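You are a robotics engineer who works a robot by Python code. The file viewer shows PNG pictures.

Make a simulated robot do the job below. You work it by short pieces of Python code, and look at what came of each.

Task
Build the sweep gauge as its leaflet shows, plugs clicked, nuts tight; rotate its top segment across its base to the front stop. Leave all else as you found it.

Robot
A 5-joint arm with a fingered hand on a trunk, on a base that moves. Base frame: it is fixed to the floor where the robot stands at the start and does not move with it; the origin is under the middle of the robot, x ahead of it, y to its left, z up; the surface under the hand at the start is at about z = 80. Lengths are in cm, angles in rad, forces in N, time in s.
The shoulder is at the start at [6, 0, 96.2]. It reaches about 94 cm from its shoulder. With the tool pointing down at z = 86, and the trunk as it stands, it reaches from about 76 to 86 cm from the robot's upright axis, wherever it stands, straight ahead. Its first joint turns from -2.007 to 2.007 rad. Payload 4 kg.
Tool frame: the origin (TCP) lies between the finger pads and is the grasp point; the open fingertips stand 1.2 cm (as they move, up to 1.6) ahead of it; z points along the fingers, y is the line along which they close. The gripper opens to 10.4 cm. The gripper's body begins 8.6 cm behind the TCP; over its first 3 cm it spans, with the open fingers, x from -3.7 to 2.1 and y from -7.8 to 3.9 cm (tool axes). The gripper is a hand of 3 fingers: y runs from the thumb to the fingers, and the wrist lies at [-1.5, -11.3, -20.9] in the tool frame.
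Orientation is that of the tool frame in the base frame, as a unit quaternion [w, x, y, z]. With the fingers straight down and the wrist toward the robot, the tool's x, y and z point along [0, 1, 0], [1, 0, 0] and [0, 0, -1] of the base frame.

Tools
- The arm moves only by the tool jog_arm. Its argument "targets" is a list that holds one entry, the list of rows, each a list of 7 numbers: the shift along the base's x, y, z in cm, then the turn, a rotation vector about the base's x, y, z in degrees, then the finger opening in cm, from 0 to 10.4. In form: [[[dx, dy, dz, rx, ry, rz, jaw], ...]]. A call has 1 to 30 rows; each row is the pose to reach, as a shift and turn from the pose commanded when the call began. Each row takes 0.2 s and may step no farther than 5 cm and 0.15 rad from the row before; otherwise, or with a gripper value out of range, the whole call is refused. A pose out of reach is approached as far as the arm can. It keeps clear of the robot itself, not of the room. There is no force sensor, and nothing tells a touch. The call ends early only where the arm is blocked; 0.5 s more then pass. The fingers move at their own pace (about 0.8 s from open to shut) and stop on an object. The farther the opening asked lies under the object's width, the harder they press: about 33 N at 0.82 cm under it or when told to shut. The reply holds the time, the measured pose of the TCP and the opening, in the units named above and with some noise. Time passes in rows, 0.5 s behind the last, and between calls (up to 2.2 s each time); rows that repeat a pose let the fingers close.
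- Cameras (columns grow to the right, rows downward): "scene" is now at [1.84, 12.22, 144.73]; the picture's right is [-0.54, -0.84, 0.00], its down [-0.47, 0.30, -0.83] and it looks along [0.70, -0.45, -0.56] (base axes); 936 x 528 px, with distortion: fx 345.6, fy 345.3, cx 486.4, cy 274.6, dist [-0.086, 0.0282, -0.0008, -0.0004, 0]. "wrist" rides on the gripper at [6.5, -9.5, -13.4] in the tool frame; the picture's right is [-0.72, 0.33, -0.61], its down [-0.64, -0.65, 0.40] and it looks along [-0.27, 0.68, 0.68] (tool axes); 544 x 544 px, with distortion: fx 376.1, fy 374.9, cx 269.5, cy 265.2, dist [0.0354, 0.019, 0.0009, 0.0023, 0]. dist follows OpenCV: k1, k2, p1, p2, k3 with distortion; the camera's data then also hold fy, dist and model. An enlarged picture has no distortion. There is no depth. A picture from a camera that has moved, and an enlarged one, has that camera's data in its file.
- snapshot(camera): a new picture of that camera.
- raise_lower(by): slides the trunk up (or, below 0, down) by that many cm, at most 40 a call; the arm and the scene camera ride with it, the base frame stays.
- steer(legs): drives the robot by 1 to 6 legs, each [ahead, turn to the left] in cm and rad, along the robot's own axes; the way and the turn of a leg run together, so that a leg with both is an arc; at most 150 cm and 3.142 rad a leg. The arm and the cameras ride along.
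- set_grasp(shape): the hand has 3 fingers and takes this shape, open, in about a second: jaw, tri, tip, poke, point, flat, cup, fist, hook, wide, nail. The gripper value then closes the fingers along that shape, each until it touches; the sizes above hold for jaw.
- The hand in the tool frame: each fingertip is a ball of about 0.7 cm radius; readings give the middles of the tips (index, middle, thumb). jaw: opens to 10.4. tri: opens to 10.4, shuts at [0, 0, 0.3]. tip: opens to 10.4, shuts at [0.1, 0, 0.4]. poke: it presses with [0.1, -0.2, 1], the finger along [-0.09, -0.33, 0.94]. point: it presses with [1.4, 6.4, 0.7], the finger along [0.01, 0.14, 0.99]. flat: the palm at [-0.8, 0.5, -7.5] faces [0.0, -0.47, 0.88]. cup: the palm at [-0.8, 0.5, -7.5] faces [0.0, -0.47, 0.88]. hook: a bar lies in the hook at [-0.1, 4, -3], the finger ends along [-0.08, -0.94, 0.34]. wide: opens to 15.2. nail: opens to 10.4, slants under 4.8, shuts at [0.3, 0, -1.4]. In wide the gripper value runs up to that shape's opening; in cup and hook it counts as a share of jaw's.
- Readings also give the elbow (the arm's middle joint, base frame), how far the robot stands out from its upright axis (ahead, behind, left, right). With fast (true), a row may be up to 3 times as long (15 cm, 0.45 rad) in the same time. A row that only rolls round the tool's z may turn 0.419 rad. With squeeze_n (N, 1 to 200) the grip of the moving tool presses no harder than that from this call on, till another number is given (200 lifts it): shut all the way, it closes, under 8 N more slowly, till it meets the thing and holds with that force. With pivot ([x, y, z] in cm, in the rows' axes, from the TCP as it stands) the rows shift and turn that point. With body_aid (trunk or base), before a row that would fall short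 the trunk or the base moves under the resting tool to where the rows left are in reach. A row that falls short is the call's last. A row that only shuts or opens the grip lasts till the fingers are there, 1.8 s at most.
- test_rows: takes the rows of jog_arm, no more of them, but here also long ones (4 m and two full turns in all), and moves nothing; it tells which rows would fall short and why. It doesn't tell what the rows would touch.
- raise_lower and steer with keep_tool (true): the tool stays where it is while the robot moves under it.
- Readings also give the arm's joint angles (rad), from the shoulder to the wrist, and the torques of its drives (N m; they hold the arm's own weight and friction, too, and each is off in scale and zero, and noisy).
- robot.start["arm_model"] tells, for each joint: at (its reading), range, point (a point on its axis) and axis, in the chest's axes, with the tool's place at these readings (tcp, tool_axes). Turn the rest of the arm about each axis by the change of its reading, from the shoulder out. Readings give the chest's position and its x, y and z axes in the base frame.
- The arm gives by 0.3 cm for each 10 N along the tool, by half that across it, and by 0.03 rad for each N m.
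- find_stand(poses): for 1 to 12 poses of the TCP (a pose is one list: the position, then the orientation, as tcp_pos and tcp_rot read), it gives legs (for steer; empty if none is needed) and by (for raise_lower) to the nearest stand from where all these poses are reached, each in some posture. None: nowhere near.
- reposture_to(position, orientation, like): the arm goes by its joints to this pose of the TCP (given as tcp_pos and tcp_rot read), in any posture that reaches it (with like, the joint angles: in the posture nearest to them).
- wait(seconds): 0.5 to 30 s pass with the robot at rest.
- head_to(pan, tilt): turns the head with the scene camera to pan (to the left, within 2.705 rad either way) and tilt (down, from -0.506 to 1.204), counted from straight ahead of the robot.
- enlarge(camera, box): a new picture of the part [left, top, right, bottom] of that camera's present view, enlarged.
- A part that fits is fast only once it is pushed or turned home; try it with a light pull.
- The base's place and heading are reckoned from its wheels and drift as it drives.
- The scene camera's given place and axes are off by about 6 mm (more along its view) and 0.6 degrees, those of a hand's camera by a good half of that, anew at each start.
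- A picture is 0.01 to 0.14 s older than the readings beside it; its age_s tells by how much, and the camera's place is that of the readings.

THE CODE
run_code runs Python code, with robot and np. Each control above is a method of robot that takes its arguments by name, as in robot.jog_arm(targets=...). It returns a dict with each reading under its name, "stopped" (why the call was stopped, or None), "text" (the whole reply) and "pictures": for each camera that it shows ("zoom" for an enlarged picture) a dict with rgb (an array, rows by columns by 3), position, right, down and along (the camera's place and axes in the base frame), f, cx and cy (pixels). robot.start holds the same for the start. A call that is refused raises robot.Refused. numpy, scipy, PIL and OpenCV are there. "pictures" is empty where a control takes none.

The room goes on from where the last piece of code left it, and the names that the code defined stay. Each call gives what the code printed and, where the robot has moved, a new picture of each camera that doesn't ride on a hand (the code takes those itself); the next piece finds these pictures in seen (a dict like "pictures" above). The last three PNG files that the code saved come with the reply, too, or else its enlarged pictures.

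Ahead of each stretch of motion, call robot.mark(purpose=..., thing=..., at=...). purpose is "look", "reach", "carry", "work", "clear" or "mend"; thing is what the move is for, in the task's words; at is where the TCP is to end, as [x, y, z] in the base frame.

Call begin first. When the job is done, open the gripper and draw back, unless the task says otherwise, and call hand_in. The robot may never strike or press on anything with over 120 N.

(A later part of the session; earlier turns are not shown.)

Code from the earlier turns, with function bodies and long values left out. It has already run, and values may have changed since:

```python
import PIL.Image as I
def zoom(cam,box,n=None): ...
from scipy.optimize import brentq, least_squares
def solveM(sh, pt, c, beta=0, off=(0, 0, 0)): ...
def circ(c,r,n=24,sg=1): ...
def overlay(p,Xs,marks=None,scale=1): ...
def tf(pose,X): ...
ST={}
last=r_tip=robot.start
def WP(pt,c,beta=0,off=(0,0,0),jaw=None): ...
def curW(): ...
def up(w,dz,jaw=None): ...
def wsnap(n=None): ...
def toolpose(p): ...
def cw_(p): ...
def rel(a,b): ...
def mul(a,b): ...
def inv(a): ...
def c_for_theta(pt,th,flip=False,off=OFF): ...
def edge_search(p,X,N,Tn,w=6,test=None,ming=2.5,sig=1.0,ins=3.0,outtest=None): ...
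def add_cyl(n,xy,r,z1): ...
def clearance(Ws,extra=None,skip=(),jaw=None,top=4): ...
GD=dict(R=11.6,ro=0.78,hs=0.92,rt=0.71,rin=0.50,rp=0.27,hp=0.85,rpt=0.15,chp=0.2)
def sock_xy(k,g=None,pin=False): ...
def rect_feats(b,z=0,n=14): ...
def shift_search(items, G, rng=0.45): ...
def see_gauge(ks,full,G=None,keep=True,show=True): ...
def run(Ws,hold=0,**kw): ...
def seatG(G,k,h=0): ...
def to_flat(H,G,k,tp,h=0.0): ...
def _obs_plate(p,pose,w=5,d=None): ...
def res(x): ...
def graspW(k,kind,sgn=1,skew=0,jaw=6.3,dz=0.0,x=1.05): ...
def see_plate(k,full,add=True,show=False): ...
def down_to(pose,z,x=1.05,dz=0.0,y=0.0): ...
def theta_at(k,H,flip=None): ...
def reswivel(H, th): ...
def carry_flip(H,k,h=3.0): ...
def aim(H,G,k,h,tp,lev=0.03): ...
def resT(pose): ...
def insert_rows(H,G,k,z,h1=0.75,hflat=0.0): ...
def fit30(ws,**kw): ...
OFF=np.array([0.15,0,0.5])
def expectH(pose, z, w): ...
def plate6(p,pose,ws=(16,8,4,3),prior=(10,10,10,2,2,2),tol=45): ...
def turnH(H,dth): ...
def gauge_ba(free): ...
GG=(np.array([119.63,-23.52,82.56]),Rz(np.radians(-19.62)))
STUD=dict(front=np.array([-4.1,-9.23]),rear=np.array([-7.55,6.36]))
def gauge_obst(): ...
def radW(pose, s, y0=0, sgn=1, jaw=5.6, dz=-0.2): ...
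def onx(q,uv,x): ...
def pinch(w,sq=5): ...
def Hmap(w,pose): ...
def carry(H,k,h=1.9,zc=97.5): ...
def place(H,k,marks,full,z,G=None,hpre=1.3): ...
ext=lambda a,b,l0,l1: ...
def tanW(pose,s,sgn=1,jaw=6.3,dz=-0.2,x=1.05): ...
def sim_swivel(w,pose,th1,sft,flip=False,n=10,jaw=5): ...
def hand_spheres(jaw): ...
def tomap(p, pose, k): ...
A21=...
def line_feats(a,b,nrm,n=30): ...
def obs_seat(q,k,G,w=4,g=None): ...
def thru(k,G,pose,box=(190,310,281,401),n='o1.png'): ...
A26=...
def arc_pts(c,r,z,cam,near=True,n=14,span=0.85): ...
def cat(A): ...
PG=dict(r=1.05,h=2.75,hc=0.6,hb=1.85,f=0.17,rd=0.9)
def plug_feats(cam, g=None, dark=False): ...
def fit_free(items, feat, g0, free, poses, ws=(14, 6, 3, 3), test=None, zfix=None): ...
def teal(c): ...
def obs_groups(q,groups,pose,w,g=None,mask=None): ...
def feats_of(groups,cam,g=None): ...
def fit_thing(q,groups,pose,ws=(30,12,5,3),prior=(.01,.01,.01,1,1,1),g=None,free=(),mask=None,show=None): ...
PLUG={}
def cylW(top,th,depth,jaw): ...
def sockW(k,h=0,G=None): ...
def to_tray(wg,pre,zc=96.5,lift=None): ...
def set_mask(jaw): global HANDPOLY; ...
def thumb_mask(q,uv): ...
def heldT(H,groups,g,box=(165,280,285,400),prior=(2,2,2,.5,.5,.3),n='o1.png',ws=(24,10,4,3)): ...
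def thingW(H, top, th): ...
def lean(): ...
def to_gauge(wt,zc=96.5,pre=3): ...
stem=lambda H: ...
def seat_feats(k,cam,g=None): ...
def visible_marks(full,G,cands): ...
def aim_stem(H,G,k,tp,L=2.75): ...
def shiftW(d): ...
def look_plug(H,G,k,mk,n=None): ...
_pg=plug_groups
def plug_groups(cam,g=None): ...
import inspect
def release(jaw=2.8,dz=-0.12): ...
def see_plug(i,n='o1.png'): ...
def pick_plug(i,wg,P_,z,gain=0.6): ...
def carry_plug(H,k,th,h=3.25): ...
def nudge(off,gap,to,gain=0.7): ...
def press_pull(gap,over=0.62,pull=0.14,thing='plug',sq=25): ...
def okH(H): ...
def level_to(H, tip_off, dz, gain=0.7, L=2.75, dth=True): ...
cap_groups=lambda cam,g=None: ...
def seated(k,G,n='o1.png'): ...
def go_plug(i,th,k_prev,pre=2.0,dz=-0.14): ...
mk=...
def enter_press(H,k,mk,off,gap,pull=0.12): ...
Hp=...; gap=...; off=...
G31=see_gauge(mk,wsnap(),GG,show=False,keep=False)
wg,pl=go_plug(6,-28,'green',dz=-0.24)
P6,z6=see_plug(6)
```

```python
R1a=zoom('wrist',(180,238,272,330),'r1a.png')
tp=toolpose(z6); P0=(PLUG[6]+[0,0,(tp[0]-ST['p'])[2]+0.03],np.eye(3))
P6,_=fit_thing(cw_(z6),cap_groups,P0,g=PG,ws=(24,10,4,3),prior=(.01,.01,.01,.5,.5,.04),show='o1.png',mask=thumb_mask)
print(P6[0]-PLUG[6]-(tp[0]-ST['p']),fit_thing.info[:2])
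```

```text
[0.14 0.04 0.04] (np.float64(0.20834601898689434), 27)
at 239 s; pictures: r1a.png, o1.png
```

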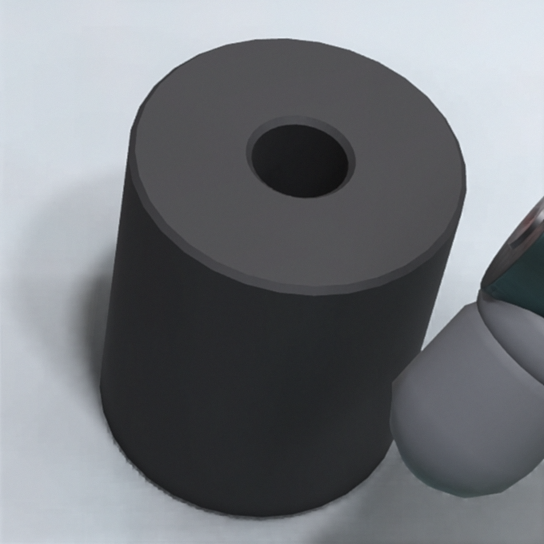

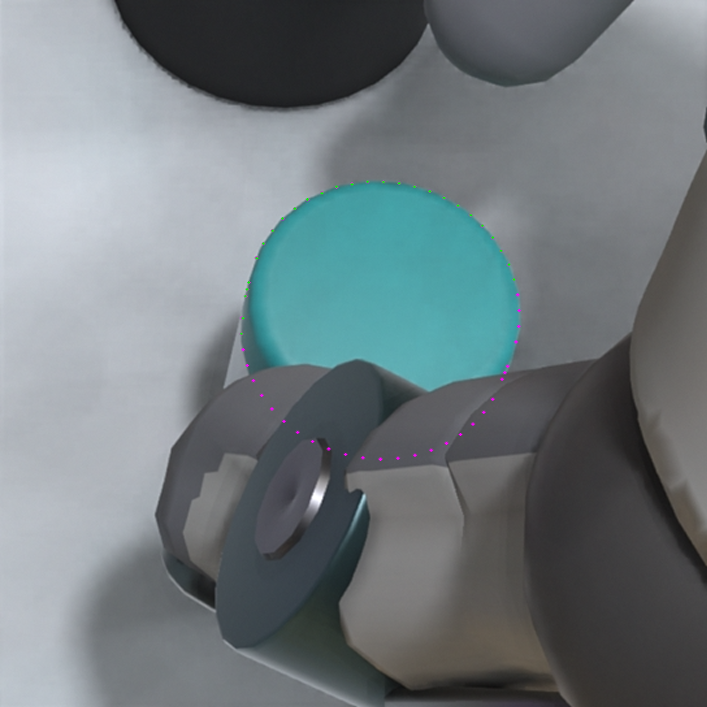

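```python
Hp=pick_plug(6,wg,P6,z6,gain=0.9)
```

```text
t 241.4 tcp [97.17 -4.62 82.82] err [ 0.03 -0.04 -0.12] rot err deg [-0.18 -0.01 -0.09] grip 1.75 tips [[0.02, 1.45, 0.37], [-0.9, -0.46, -5.31], [0.03, -1.65, 0.23]] tq [-0.47, -24.68, -0.01, -1.75, -0.06, -0.77, -0.03] stopped None
thing [96.75 -4.28 83.26] axis [0.46 1.03] in tool [ 0.7  -0.1  -0.23] e 0.23 n 54 sd [0.56 0.26] [0.01 0.01 0.02]
at 241 s; pictures: scene, o1.png
```

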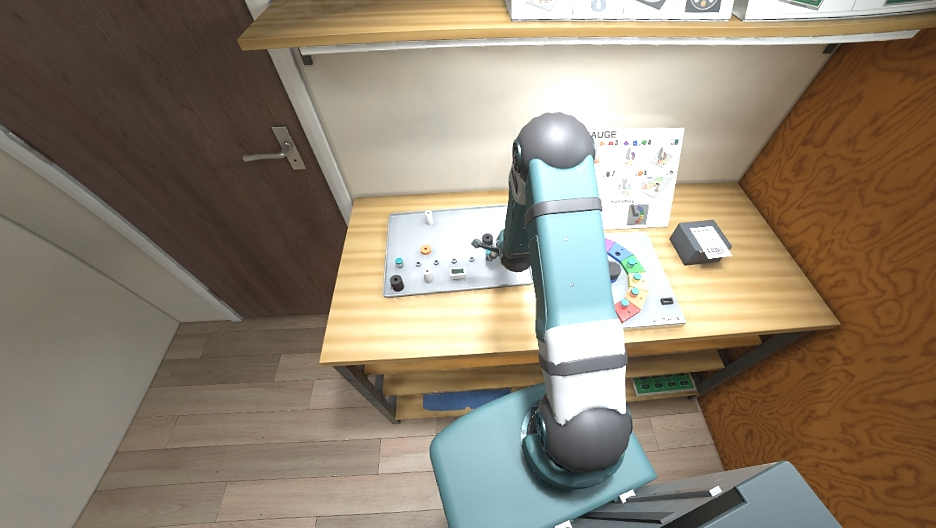

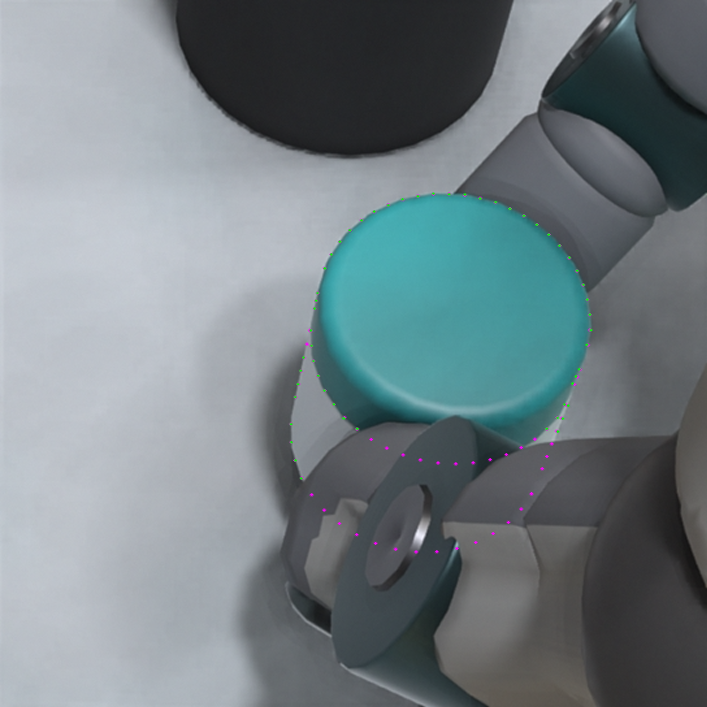

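```python
mk=carry_plug(Hp,'blue',-28)
mk=[m for m in mk if m not in('top red','top orange','top yellow','top green','top blue')]
print(mk); Hp,G31,off,gap=look_plug(Hp,GG,'blue',mk,n='o1.png')
```

```text
clear: [('lower', (2.3, 13, 1)), ('in green', (3.1, 13, 6)), ('studR', (3.3, 4, 17)), ('top', (3.3, 13, 4))]
16
t 245.1 tcp [130.95 -20.38  86.23] err [ 0.22  0.1  -0.05] rot err deg [-0.27  0.11  0.1 ] grip 1.72 tips [[0.02, 1.45, 0.37], [-0.84, -0.31, -5.79], [0.03, -1.65, 0.23]] tq [-0.14, -26.33, 0.03, -2.53, -0.05, -0.75, -0.02] stopped None
['top yellow', 'top purple', 'edge rear']
['top purple', 'edge rear']
thing [130.61 -20.03  86.49] axis [0.42 0.96] in tool [ 0.71 -0.11 -0.22] e 0.20 n 50 sd [0.38 0.67] [0.01 0.   0.02]
gauge [119.59 -23.5   82.44] [  0.05  -0.   -19.59] e 0.08 n [48, 36] sd [0.106, 0.164, 0.13, 0.017, 0.023, 0.048]
stem tip off [ 0.09 -0.1   0.28] top [ 0.09 -0.04  3.02] gap under body 1.02 tilt [0.08 1.1 ]
at 245 s; pictures: scene, w.png, o1.png
```

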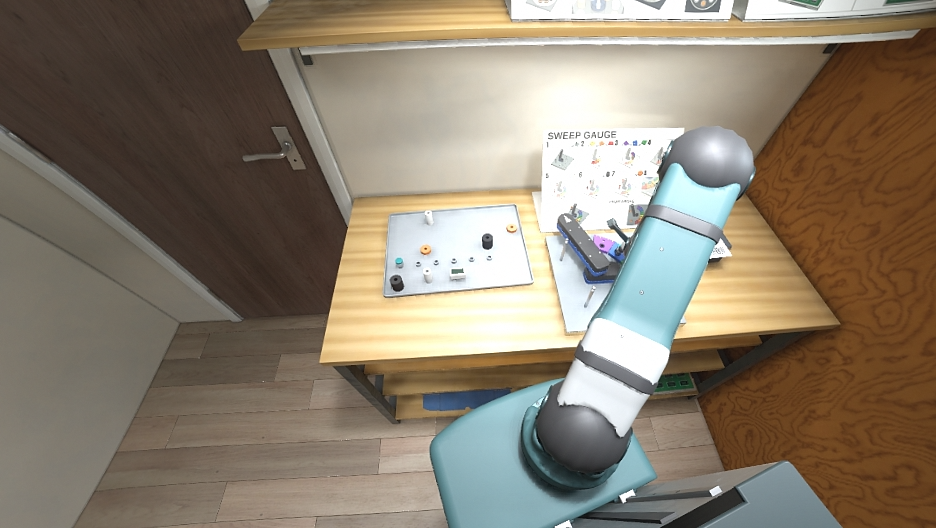

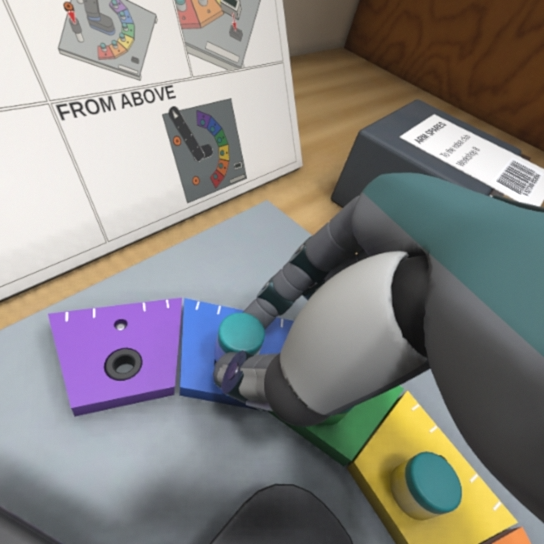

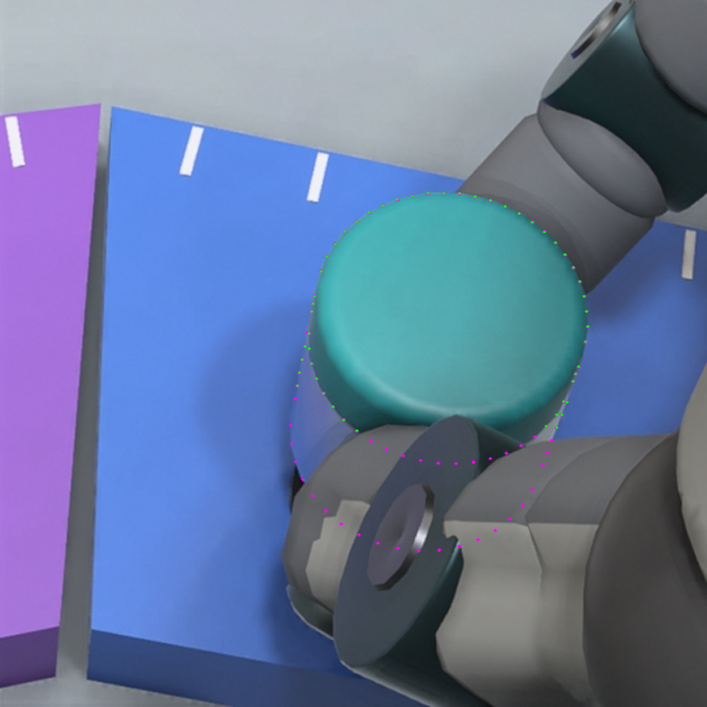

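```python
_sf4=seat_feats
def seat_feats(k,cam,g=None):
    if k.startswith('cap '):
        o=np.array([*sock_xy(k[4:]),3.03]); A=_pg(cam-o,PG)[:3]
        return np.vstack([a[0][0] for a in A])+o,np.vstack([a[0][1] for a in A]),np.vstack([a[0][2] for a in A])
    return _sf4(k,cam,g)
mk=['top purple','edge rear','cap yellow']
G31=see_gauge(mk,wsnap(),GG,show=True,keep=False)
Hp,G31,off,gap=look_plug(Hp,GG,'blue',mk)
```

```text
gauge [119.59 -23.5   82.44] [  0.04   0.03 -19.56] e 0.09 n [48, 36, 17] sd [0.059, 0.064, 0.021, 0.002, 0.004, 0.009]
thing [130.61 -20.03  86.48] axis [0.13 0.81] in tool [ 0.71 -0.11 -0.21] e 0.22 n 50 sd [0.41 0.71] [0.01 0.   0.02]
gauge [119.59 -23.5   82.44] [  0.04   0.03 -19.56] e 0.09 n [48, 36, 17] sd [0.059, 0.064, 0.021, 0.002, 0.004, 0.009]
stem tip off [ 0.1  -0.09  0.27] top [ 0.09 -0.05  3.01] gap under body 1.01 tilt [-0.18  0.84]
at 245 s; pictures: none, as the robot has not moved
```

```python
nudge(off,gap,0.9,0.7)
Hp,G31,off,gap=look_plug(Hp,GG,'blue',mk,n='o1.png')
if np.linalg.norm(off[:2])<0.12: Hp,G31,off,gap=enter_press(Hp,'blue',mk,off,gap,pull=0.15)
```

```text
t 245.6 tcp [130.85 -20.32  86.05] err [ 0.17  0.08 -0.11] rot err deg [-0.27  0.11  0.01] grip 1.72 tips [[0.02, 1.45, 0.37], [-0.84, -0.31, -5.79], [0.03, -1.65, 0.23]] tq [-0.46, -25.24, 0.09, -2.55, -0.05, -0.79, -0.01] stopped None
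thing [130.62 -19.87  86.55] axis [0.13 0.89] in tool [ 0.71 -0.11 -0.21] e 0.22 n 50 sd [0.41 0.7 ] [0.01 0.   0.02]
gauge [119.69 -23.4   82.56] [  0.01  -0.03 -19.59] e 0.07 n [48, 36, 18] sd [0.059, 0.064, 0.021, 0.002, 0.005, 0.009]
stem tip off [-0.01 -0.06  0.21] top [-0.01 -0.01  2.96] gap under body 0.96 tilt [-0.15  0.89]
t 246.4 tcp [130.79 -20.32  85.57] err [0.09 0.04 0.02] rot err deg [-0.27  0.11 -0.01] grip 1.72 tips [[0.02, 1.45, 0.37], [-0.84, -0.31, -5.79], [0.03, -1.65, 0.23]] tq [-0.29, -25.31, -0.07, -2.57, -0.04, -0.84, -0.02] stopped None
gauge [119.54 -23.34  82.62] [  0.02   0.04 -19.68] e 0.10 n [46, 36, 19] sd [0.058, 0.063, 0.021, 0.002, 0.005, 0.009]
stem tip off [-0.01 -0.04 -0.36] top [-0.02 -0.    2.39] gap under body 0.39 tilt [-0.11  0.83]
in hand shift [-0.    0.01  0.01] tq -0.07000000000000028
t 247.3 tcp [130.75 -20.37  84.93] err [ 0.05 -0.01  0.45] rot err deg [ 0.26 -0.34 -0.12] grip 1.56 tips [[0.05, 1.31, 0.32], [-0.84, -0.31, -5.79], [0.15, -1.52, 0.13]] tq [-0.18, -14.45, 0.05, -0.38, -0.02, 0.75, -0.4] stopped None
t 248.2 tcp [130.88 -20.33  85.07] err [ 0.18  0.03 -0.24] rot err deg [-0.02 -0.12 -0.07] grip 1.48 tips [[-0.02, 1.47, 0.28], [-0.84, -0.31, -5.79], [0.06, -1.45, 0.14]] tq [-1.14, -26.04, -0.25, -1.87, -0.02, -0.66, -0.04] stopped None
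gauge [119.71 -23.51  82.52] [  0.11  -0.   -19.51] e 0.07 n [46, 36, 19] sd [0.057, 0.062, 0.022, 0.002, 0.005, 0.009]
seated? blue [0.   0.01 0.01] (np.float64(0.20205812449477212), 44)
at 248 s; pictures: scene, o2.png, o1.png
```

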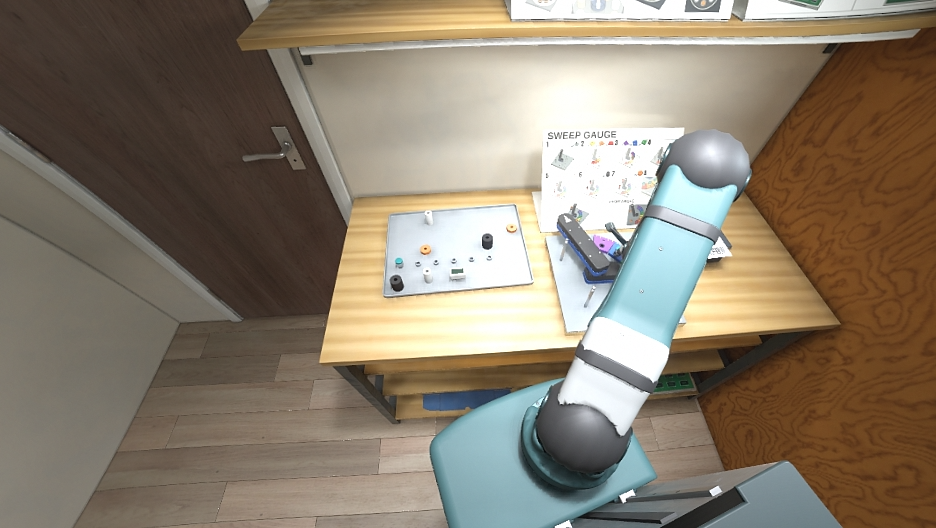

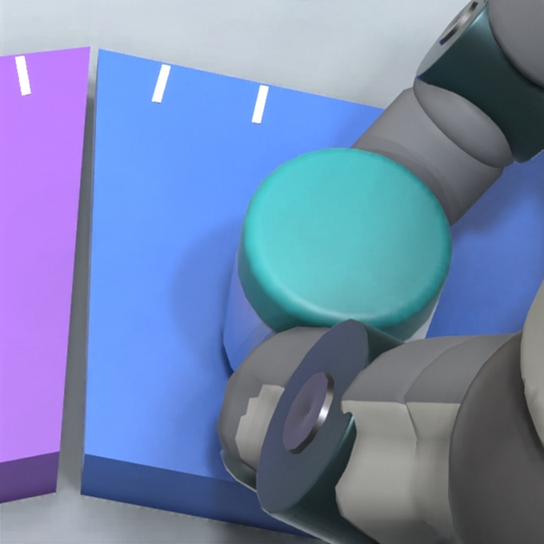

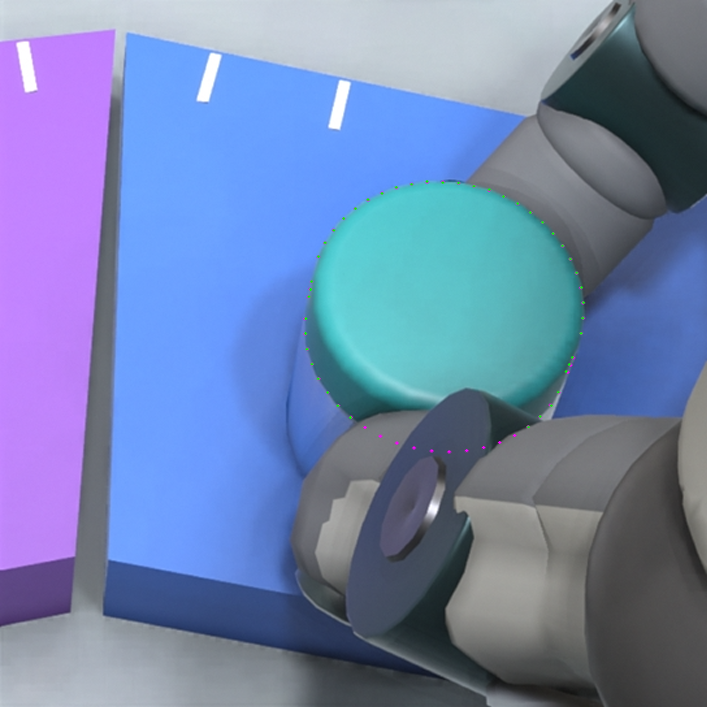

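```python
r=run([up(curW(),0.09)],squeeze_n=25)
G31=see_gauge(mk,wsnap(),GG,show=False,keep=False); H_=seated('blue',G31)
```

```text
t 248.5 tcp [130.9  -20.32  85.09] err [ 0.2   0.04 -0.31] rot err deg [-0.11 -0.04 -0.05] grip 1.47 tips [[0.02, 1.35, 0.25], [-0.84, -0.31, -5.79], [0.06, -1.45, 0.14]] tq [-0.68, -29.74, -0.03, -3.14, -0.01, -1.2, 0.11] stopped None
gauge [119.71 -23.5   82.54] [  0.06  -0.03 -19.54] e 0.10 n [46, 36, 19] sd [0.056, 0.062, 0.021, 0.002, 0.005, 0.009]
seated? blue [ 0.01  0.01 -0.  ] (np.float64(0.21942324913525138), 43)
at 249 s; pictures: scene, o1.png
```

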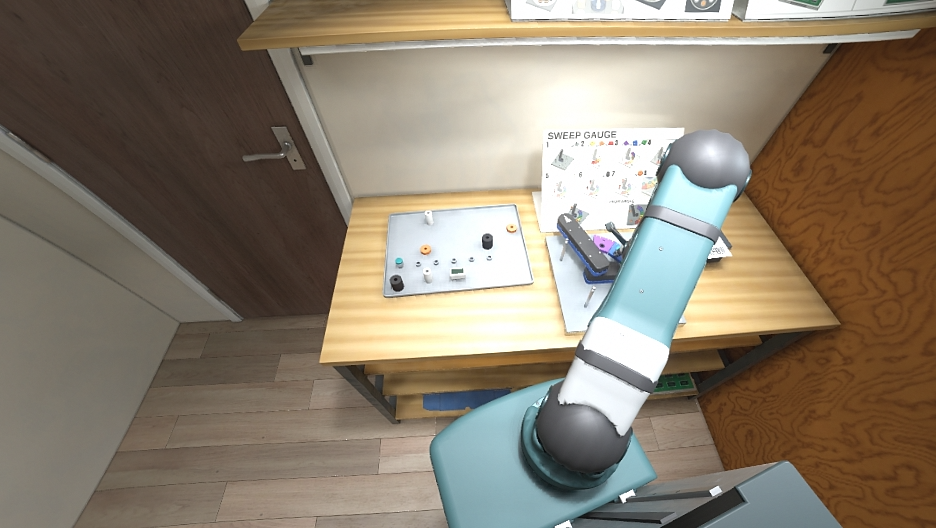

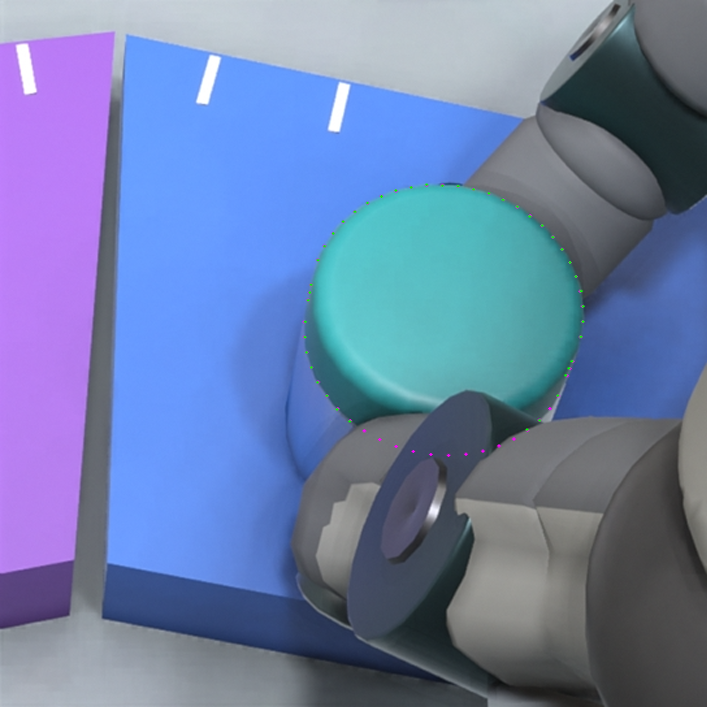

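```python
add_cyl('in blue',sockW('blue'),1.05,sockW('blue',2.0)[2])
wg,pl=go_plug(1,-4,'blue',dz=-0.26)
r=run(pl)
P1,z1=see_plug(1); full=wsnap('w.png')
```

```text
t 249.2 tcp [130.77 -20.27  85.18] err [0.07 0.09 0.04] rot err deg [ 0.08 -0.21 -0.01] grip 2.12 tips [[-0.02, 1.65, 0.34], [-0.84, -0.31, -5.79], [-0.13, -1.79, 0.28]] tq [-1.0, -26.03, -0.16, -2.24, 0.0, -0.64, 0.01] stopped None
clear: [('roller2', (2.9, 18, 1)), ('top', (3.1, 1, 0)), ('studR', (3.1, 3, 0)), ('rimL', (4.1, 18, 5))]
20
t 253.8 tcp [72.02  3.45 84.87] err [-0.12 -0.04 -0.19] rot err deg [0.19 0.15 0.1 ] grip 3.08 tips [[0.02, 2.17, 0.42], [-0.94, -0.4, -4.67], [-0.04, -2.29, 0.25]] tq [-0.57, -29.07, -0.12, -3.35, -0.02, -0.69, 0.0] stopped None
plug [71.9   3.36 83.23] vs [-0.07  0.02 -0.04] tool err [-0.16 -0.03 -0.1 ] rel [0.09 0.05 0.06] (np.float64(0.2297505308520168), 53)
at 254 s; pictures: scene, o1.png, w.png
```

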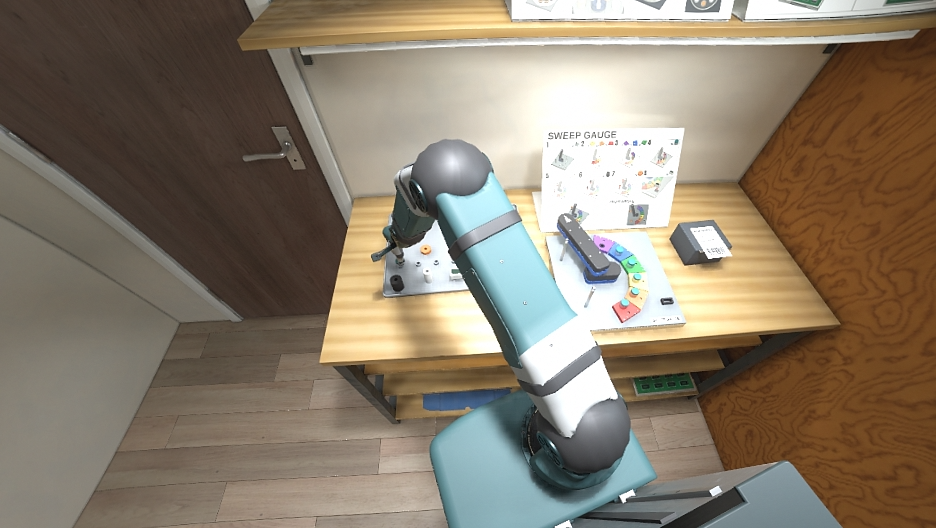

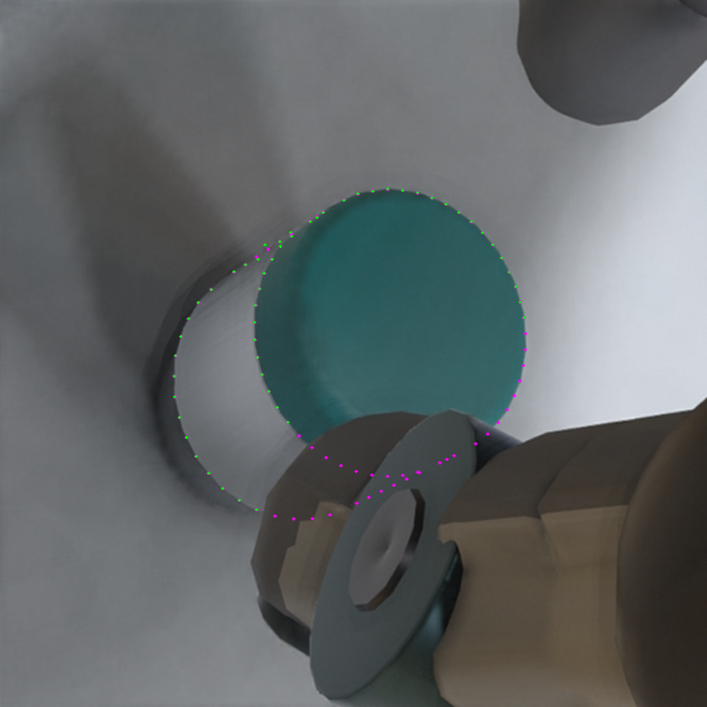

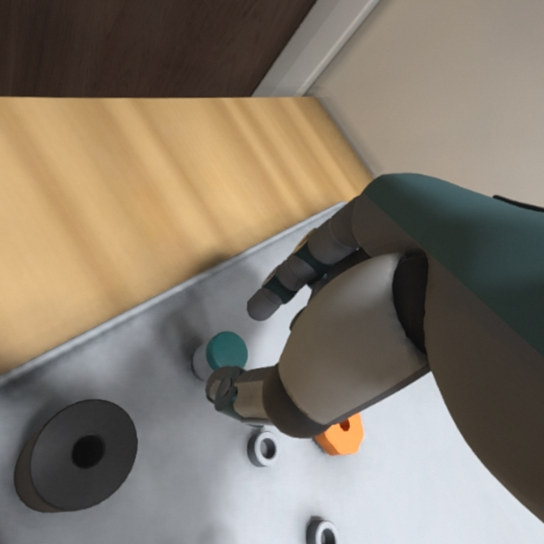

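```python
R2a=zoom('wrist',(5,385,145,525))
Hp=pick_plug(1,wg,P1,z1,gain=0.7)
if okH(Hp):
    mk=carry_plug(Hp,'purple',-4)
    full=wsnap(); mk=visible_marks(full,GG,['cap blue','cap green','cap yellow','edge right','edge rear']); print(mk)
    Hp,G31,off,gap=look_plug(Hp,GG,'purple',mk,n='o1.png')
```

```text
t 256.1 tcp [72.33  3.4  82.93] err [ 0.13 -0.12 -0.13] rot err deg [ 0.2  -0.08  0.05] grip 1.56 tips [[0.1, 1.26, 0.33], [-0.86, -0.36, -5.27], [0.0, -1.73, 0.31]] tq [-0.44, -29.01, 0.03, -3.37, -0.03, -0.65, 0.01] stopped None
thing [71.82  3.19 83.2 ] axis [-0.69 -2.84] in tool [ 0.45 -0.23 -0.23] e 0.21 n 55 sd [0.26 0.19] [0.01 0.01 0.02]
ok False
at 256 s; pictures: scene, o1.png
```

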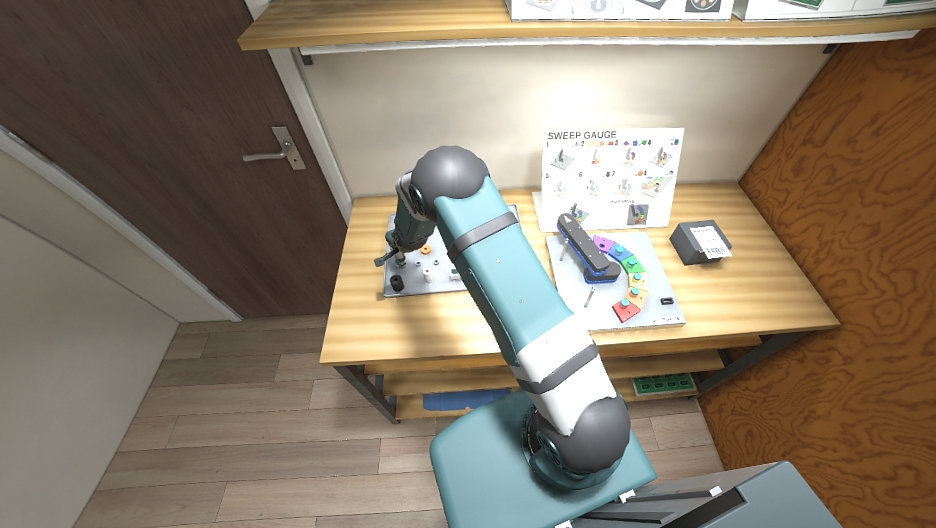

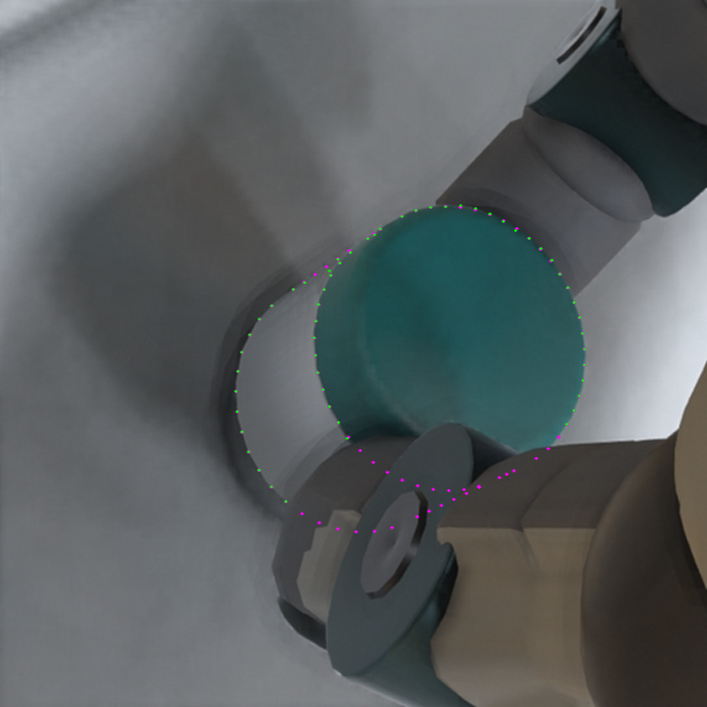

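```python
def uprightW(H,top,th0,wc=0.15):
    c0=c_for_theta(np.array(top),th0,False,OFF)
    for i in range(3):
        p,M,t=solveM(ST['sh'],top,c0,0,H[0]); c0+=(th0-t)*1.3
    def f(x):
        p,M,th=solveM(ST['sh'],top,c0+x[0],x[1],H[0]); return np.r_[np.degrees((M@H[1])[:2,2]),x[0]*wc]
    x=least_squares(f,[0.01,0.01],diff_step=1e-2).x; print('dc,beta',x,'res',f(x)); return WP(top,c0+x[0],x[1],H[0],jaw=ST['jaw'])
wt=uprightW(Hp,sockW('purple',3.3),-4); robot.mark(purpose='carry',thing='plug',at=[float(x) for x in wt[:3]-[0,0,1.3]])
pl=to_gauge(wt); clearance(pl[2:],extra=stem(Hp),jaw=1.9); print(len(pl)); run(pl)
full=wsnap('w.png'); mk=visible_marks(full,GG,['cap blue','cap green','cap yellow','edge right','edge rear']); print(mk)
Hp,G31,off,gap=look_plug(Hp,GG,'purple',mk,n='o1.png')
```

```text
dc,beta [-1.54  2.66] res [-0.04  0.04 -0.23]
clear: [('top', (2.8, 17, 3)), ('in blue', (2.9, 16, 18)), ('studR', (3.9, 10, 0)), ('lower', (4.8, 17, 1))]
20
t 260.6 tcp [128.53 -15.92  86.65] err [ 0.03 -0.01  0.06] rot err deg [-0.02  0.05 -0.11] grip 1.55 tips [[0.1, 1.26, 0.33], [-0.86, -0.25, -5.88], [0.07, -1.65, 0.33]] tq [-0.28, -27.97, -0.03, -3.35, -0.03, -0.67, -0.01] stopped None
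['cap green', 'edge right', 'edge rear']
thing [128.03 -15.6   86.9 ] axis [ 0.06 -0.1 ] in tool [ 0.52 -0.21 -0.27] e 0.22 n 57 sd [0.23 0.19] [0.01 0.   0.02]
gauge [119.62 -23.35  82.58] [  0.12  -0.08 -19.43] e 0.06 n [10, 18, 23] sd [0.114, 0.085, 0.117, 0.023, 0.02, 0.04]
stem tip off [ 0.04 -0.1   0.52] top [ 0.04 -0.1   3.27] gap under body 1.27 tilt [0.17 0.04]
at 261 s; pictures: scene, w.png, o1.png
```

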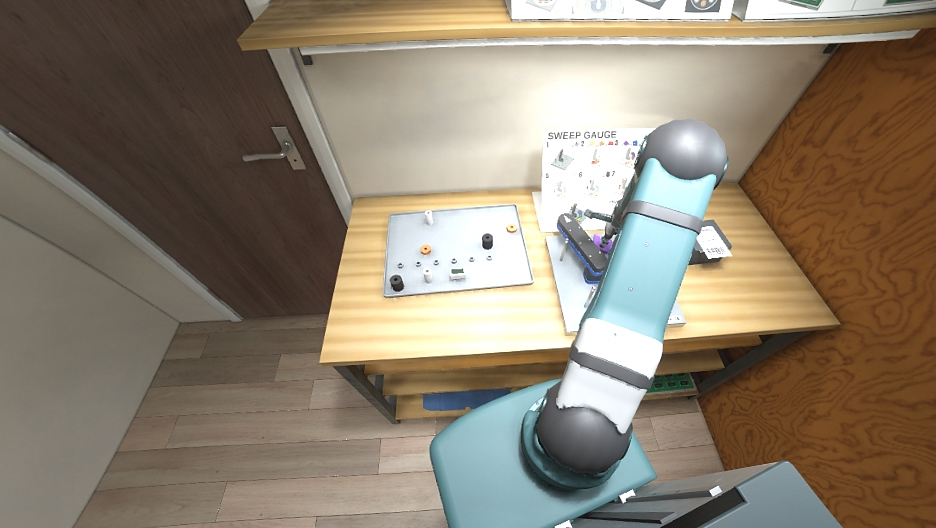

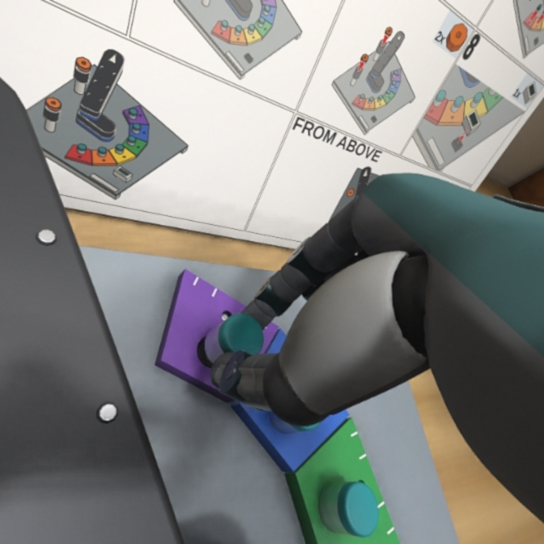

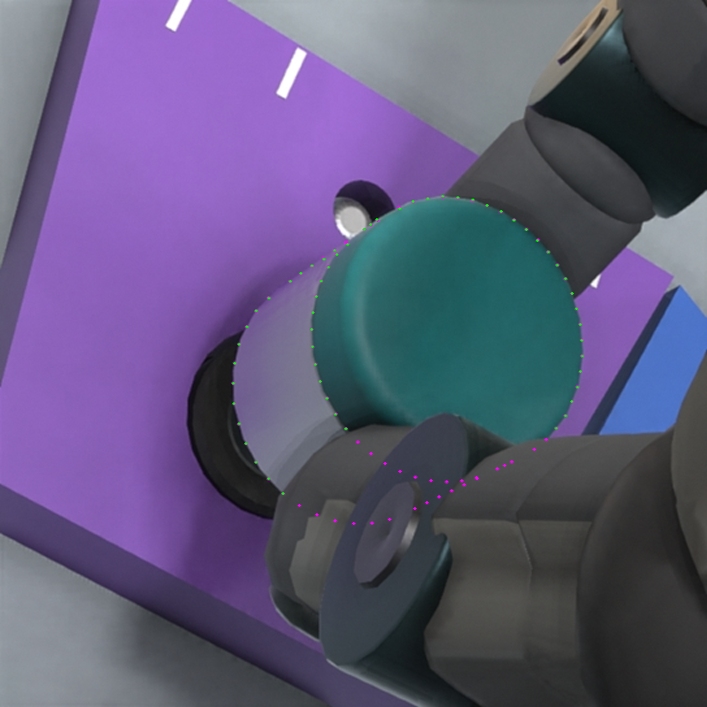

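```python
z=zoom('wrist',(175,285,270,380)); q=cw_(z)
X=tf(G31,seat_feats('top purple',tf(inv(G31),[q['position']])[0])[0])
pin=tf(G31,[[*(np.array(sock_xy('purple'))*GD.get('Rp',13.5)/11.51),0.9]])
print(GD)
I.fromarray(overlay(q,[X],None,1.5) if False else overlay(q,[X],np.zeros((0,2)),1.5)).save('o1.png')
```

```text
{'R': 11.510295975888688, 'ro': 0.7882522000398435, 'hs': 1.0212992784953623, 'rt': 0.7323483907423616, 'rin': 0.5025429603728698, 'rp': 0.27699478785248505, 'hp': 0.8358552999776726, 'rpt': 0.15, 'chp': 0.2, 'l0': 11.85722340766714, 'l1': 20.301579726210104, 'l2': -15.30038363985291, 'l3': -13.699987580298812, 'yr': 15.8, 'xr': 21.2}
at 261 s; pictures: o1.png
```

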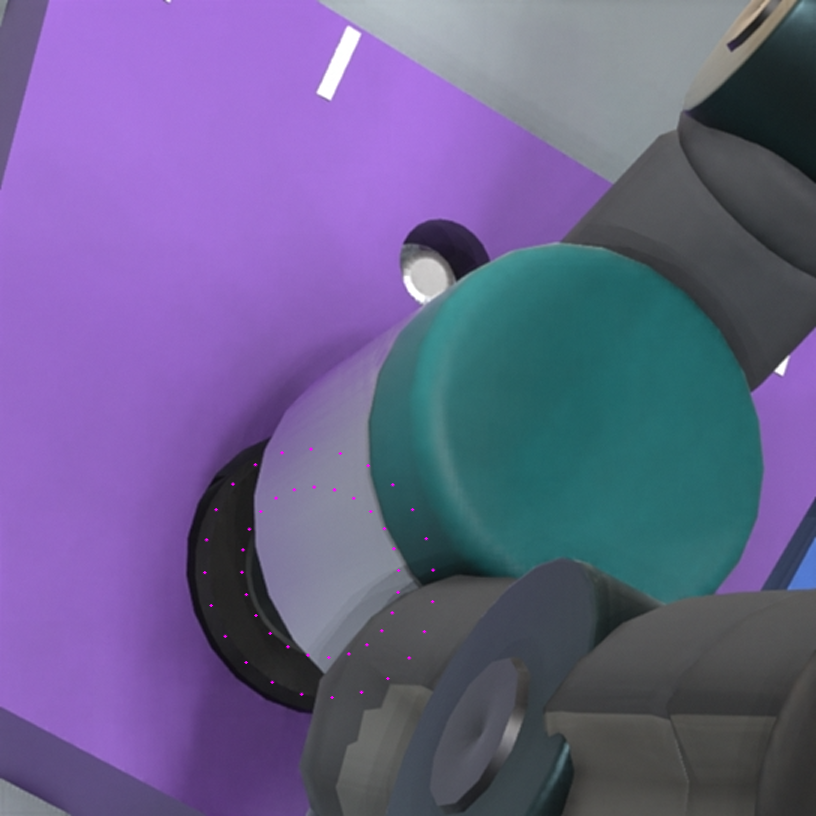

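```python
nudge(off,gap,0.92,0.7)
Hp,G31,off,gap=look_plug(Hp,GG,'purple',mk,n='o1.png')
if np.linalg.norm(off[:2])<0.12: Hp,G31,off,gap=enter_press(Hp,'purple',mk,off,gap,pull=0.2)
```

```text
t 261.4 tcp [128.59 -15.77  86.25] err [0.09 0.06 0.01] rot err deg [ 0.13  0.1  -0.17] grip 1.55 tips [[0.1, 1.26, 0.33], [-0.86, -0.25, -5.88], [0.07, -1.65, 0.33]] tq [-0.03, -28.05, -0.25, -3.11, -0.03, -0.68, -0.01] stopped None
thing [128.1  -15.42  86.57] axis [ 0.15 -0.12] in tool [ 0.52 -0.21 -0.27] e 0.23 n 57 sd [0.21 0.2 ] [0.01 0.   0.02]
gauge [119.58 -23.28  82.6 ] [ -0.02  -0.13 -19.51] e 0.09 n [8, 19, 23] sd [0.106, 0.073, 0.107, 0.021, 0.018, 0.035]
stem tip off [0.08 0.04 0.19] top [0.09 0.04 2.94] gap under body 0.94 tilt [ 0.32 -0.08]
t 262.1 tcp [128.59 -15.62  85.67] err [0.16 0.23 0.02] rot err deg [ 0.13  0.1  -0.21] grip 1.55 tips [[0.1, 1.26, 0.33], [-0.86, -0.25, -5.88], [0.07, -1.65, 0.33]] tq [-0.29, -27.42, 0.05, -3.6, -0.07, -0.69, 0.01] stopped None
gauge [119.57 -23.33  82.54] [ -0.02  -0.25 -19.49] e 0.07 n [13, 19, 22] sd [0.11, 0.076, 0.113, 0.024, 0.019, 0.037]
stem tip off [ 0.03  0.04 -0.39] top [0.04 0.04 2.36] gap under body 0.36 tilt [ 0.35 -0.07]
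in hand shift [0. 0. 0.] tq 0.629999999999999
t 263.0 tcp [128.57 -15.71  85.12] err [0.14 0.14 0.51] rot err deg [ 0.18 -0.31 -0.16] grip 1.31 tips [[0.02, 1.2, 0.33], [-0.86, -0.25, -5.88], [-0.19, -1.55, 0.21]] tq [-0.39, -16.07, -0.16, -0.83, -0.02, 0.36, -0.11] stopped None
t 263.8 tcp [128.51 -15.72  85.37] err [ 0.08  0.13 -0.12] rot err deg [ 0.07  0.   -0.31] grip 1.21 tips [[0.03, 1.3, 0.4], [-0.86, -0.25, -5.88], [-0.12, -1.46, 0.15]] tq [-0.83, -29.41, -0.28, -4.11, -0.05, -0.75, 0.08] stopped None
gauge [119.68 -23.31  82.47] [ -0.03  -0.19 -19.58] e 0.07 n [13, 19, 22] sd [0.109, 0.076, 0.115, 0.026, 0.02, 0.038]
seated? purple [ 0.05 -0.02  0.02] (np.float64(0.220565734982422), 40)
at 264 s; pictures: scene, o2.png, o1.png
```

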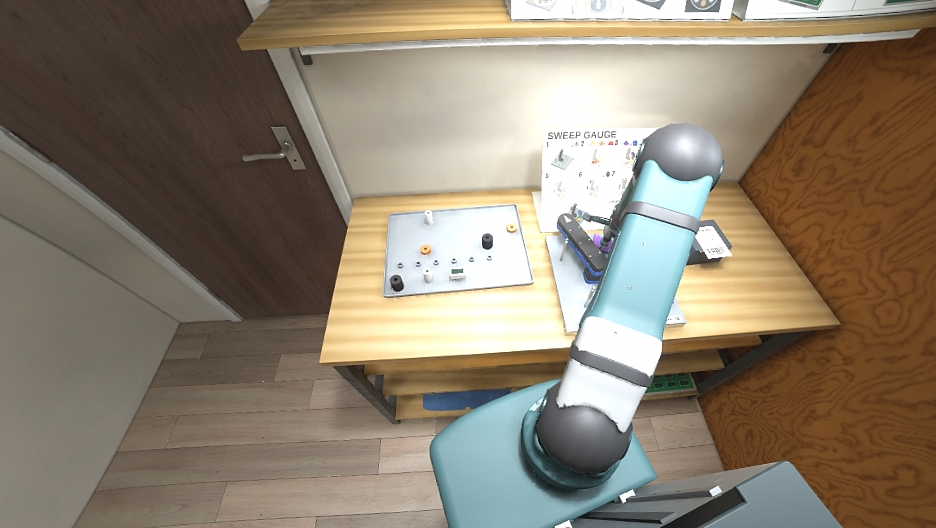

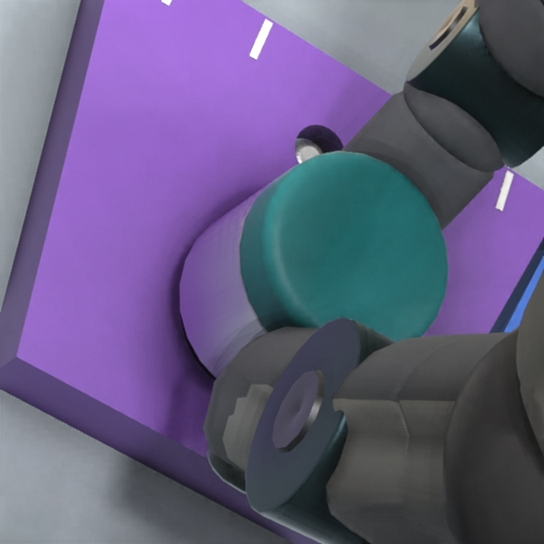

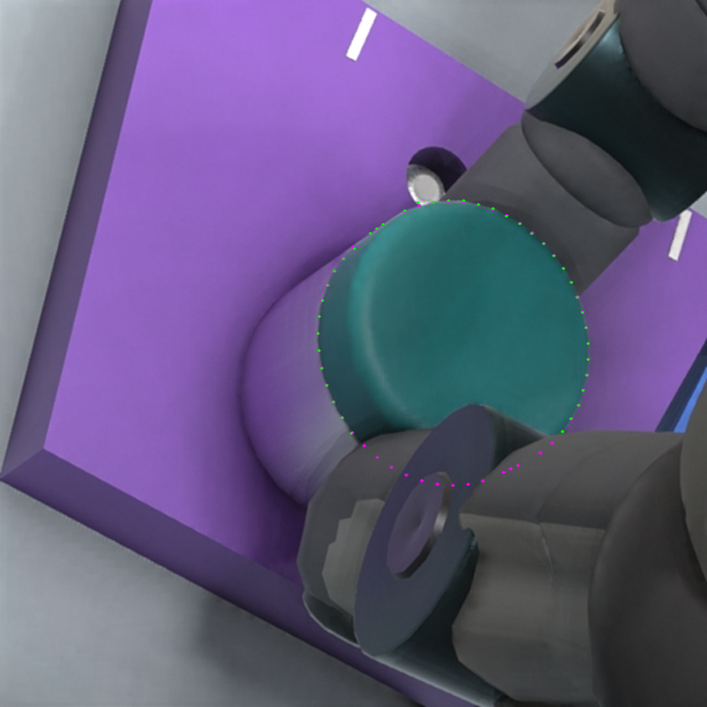

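```python
add_cyl('in purple',sockW('purple'),1.05,sockW('purple',2.0)[2])
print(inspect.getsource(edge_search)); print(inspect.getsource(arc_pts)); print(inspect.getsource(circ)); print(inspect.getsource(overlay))
print(type(A21), A21.keys() if isinstance(A21,dict) else len(A21)); print(type(A26), A26.keys() if isinstance(A26,dict) else len(A26)); print(STUD)
a=zoom('wrist',(10,30,200,220),'l1.png'); b=zoom('wrist',(320,10,544,200),'l2.png'); c=zoom('scene',(535,120,690,235),'l3.png')
```

```text
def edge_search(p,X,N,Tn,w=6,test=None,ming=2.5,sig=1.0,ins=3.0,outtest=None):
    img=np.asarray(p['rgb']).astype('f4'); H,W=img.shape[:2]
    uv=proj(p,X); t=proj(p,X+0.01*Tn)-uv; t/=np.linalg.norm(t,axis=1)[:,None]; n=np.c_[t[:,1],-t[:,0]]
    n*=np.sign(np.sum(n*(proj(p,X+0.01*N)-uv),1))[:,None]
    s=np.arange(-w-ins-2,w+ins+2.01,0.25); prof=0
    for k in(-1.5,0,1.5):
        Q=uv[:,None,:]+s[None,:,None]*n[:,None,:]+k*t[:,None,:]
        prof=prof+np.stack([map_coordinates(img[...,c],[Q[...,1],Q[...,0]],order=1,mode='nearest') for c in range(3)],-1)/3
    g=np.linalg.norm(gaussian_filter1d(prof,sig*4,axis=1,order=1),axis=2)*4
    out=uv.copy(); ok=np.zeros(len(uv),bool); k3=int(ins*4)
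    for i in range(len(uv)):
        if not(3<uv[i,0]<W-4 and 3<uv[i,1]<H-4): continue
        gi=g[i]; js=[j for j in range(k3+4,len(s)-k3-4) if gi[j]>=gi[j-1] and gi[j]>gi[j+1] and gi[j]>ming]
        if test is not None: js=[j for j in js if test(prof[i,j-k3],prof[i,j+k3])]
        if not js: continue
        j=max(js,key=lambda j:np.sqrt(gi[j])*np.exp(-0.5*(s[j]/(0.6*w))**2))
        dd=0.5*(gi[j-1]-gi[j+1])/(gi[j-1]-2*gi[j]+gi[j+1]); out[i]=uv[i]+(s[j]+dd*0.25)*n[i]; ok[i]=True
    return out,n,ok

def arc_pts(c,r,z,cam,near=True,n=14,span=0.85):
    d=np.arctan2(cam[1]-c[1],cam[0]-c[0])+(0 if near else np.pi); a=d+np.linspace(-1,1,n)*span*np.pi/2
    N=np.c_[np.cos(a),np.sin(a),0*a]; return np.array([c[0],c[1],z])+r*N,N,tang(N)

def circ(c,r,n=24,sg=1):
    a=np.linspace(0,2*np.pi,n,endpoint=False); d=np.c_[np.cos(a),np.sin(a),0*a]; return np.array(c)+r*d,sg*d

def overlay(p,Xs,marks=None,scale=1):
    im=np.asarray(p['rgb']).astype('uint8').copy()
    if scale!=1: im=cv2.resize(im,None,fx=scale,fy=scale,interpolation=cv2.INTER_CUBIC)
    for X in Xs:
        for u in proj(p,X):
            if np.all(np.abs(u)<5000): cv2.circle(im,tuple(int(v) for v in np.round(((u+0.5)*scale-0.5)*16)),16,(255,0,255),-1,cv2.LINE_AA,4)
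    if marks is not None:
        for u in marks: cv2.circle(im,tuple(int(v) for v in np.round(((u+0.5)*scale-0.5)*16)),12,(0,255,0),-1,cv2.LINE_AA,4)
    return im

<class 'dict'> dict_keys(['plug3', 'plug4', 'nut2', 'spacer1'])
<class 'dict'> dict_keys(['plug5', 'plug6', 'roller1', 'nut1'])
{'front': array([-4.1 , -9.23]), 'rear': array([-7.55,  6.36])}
at 264 s; pictures: l1.png, l2.png, l3.png
```

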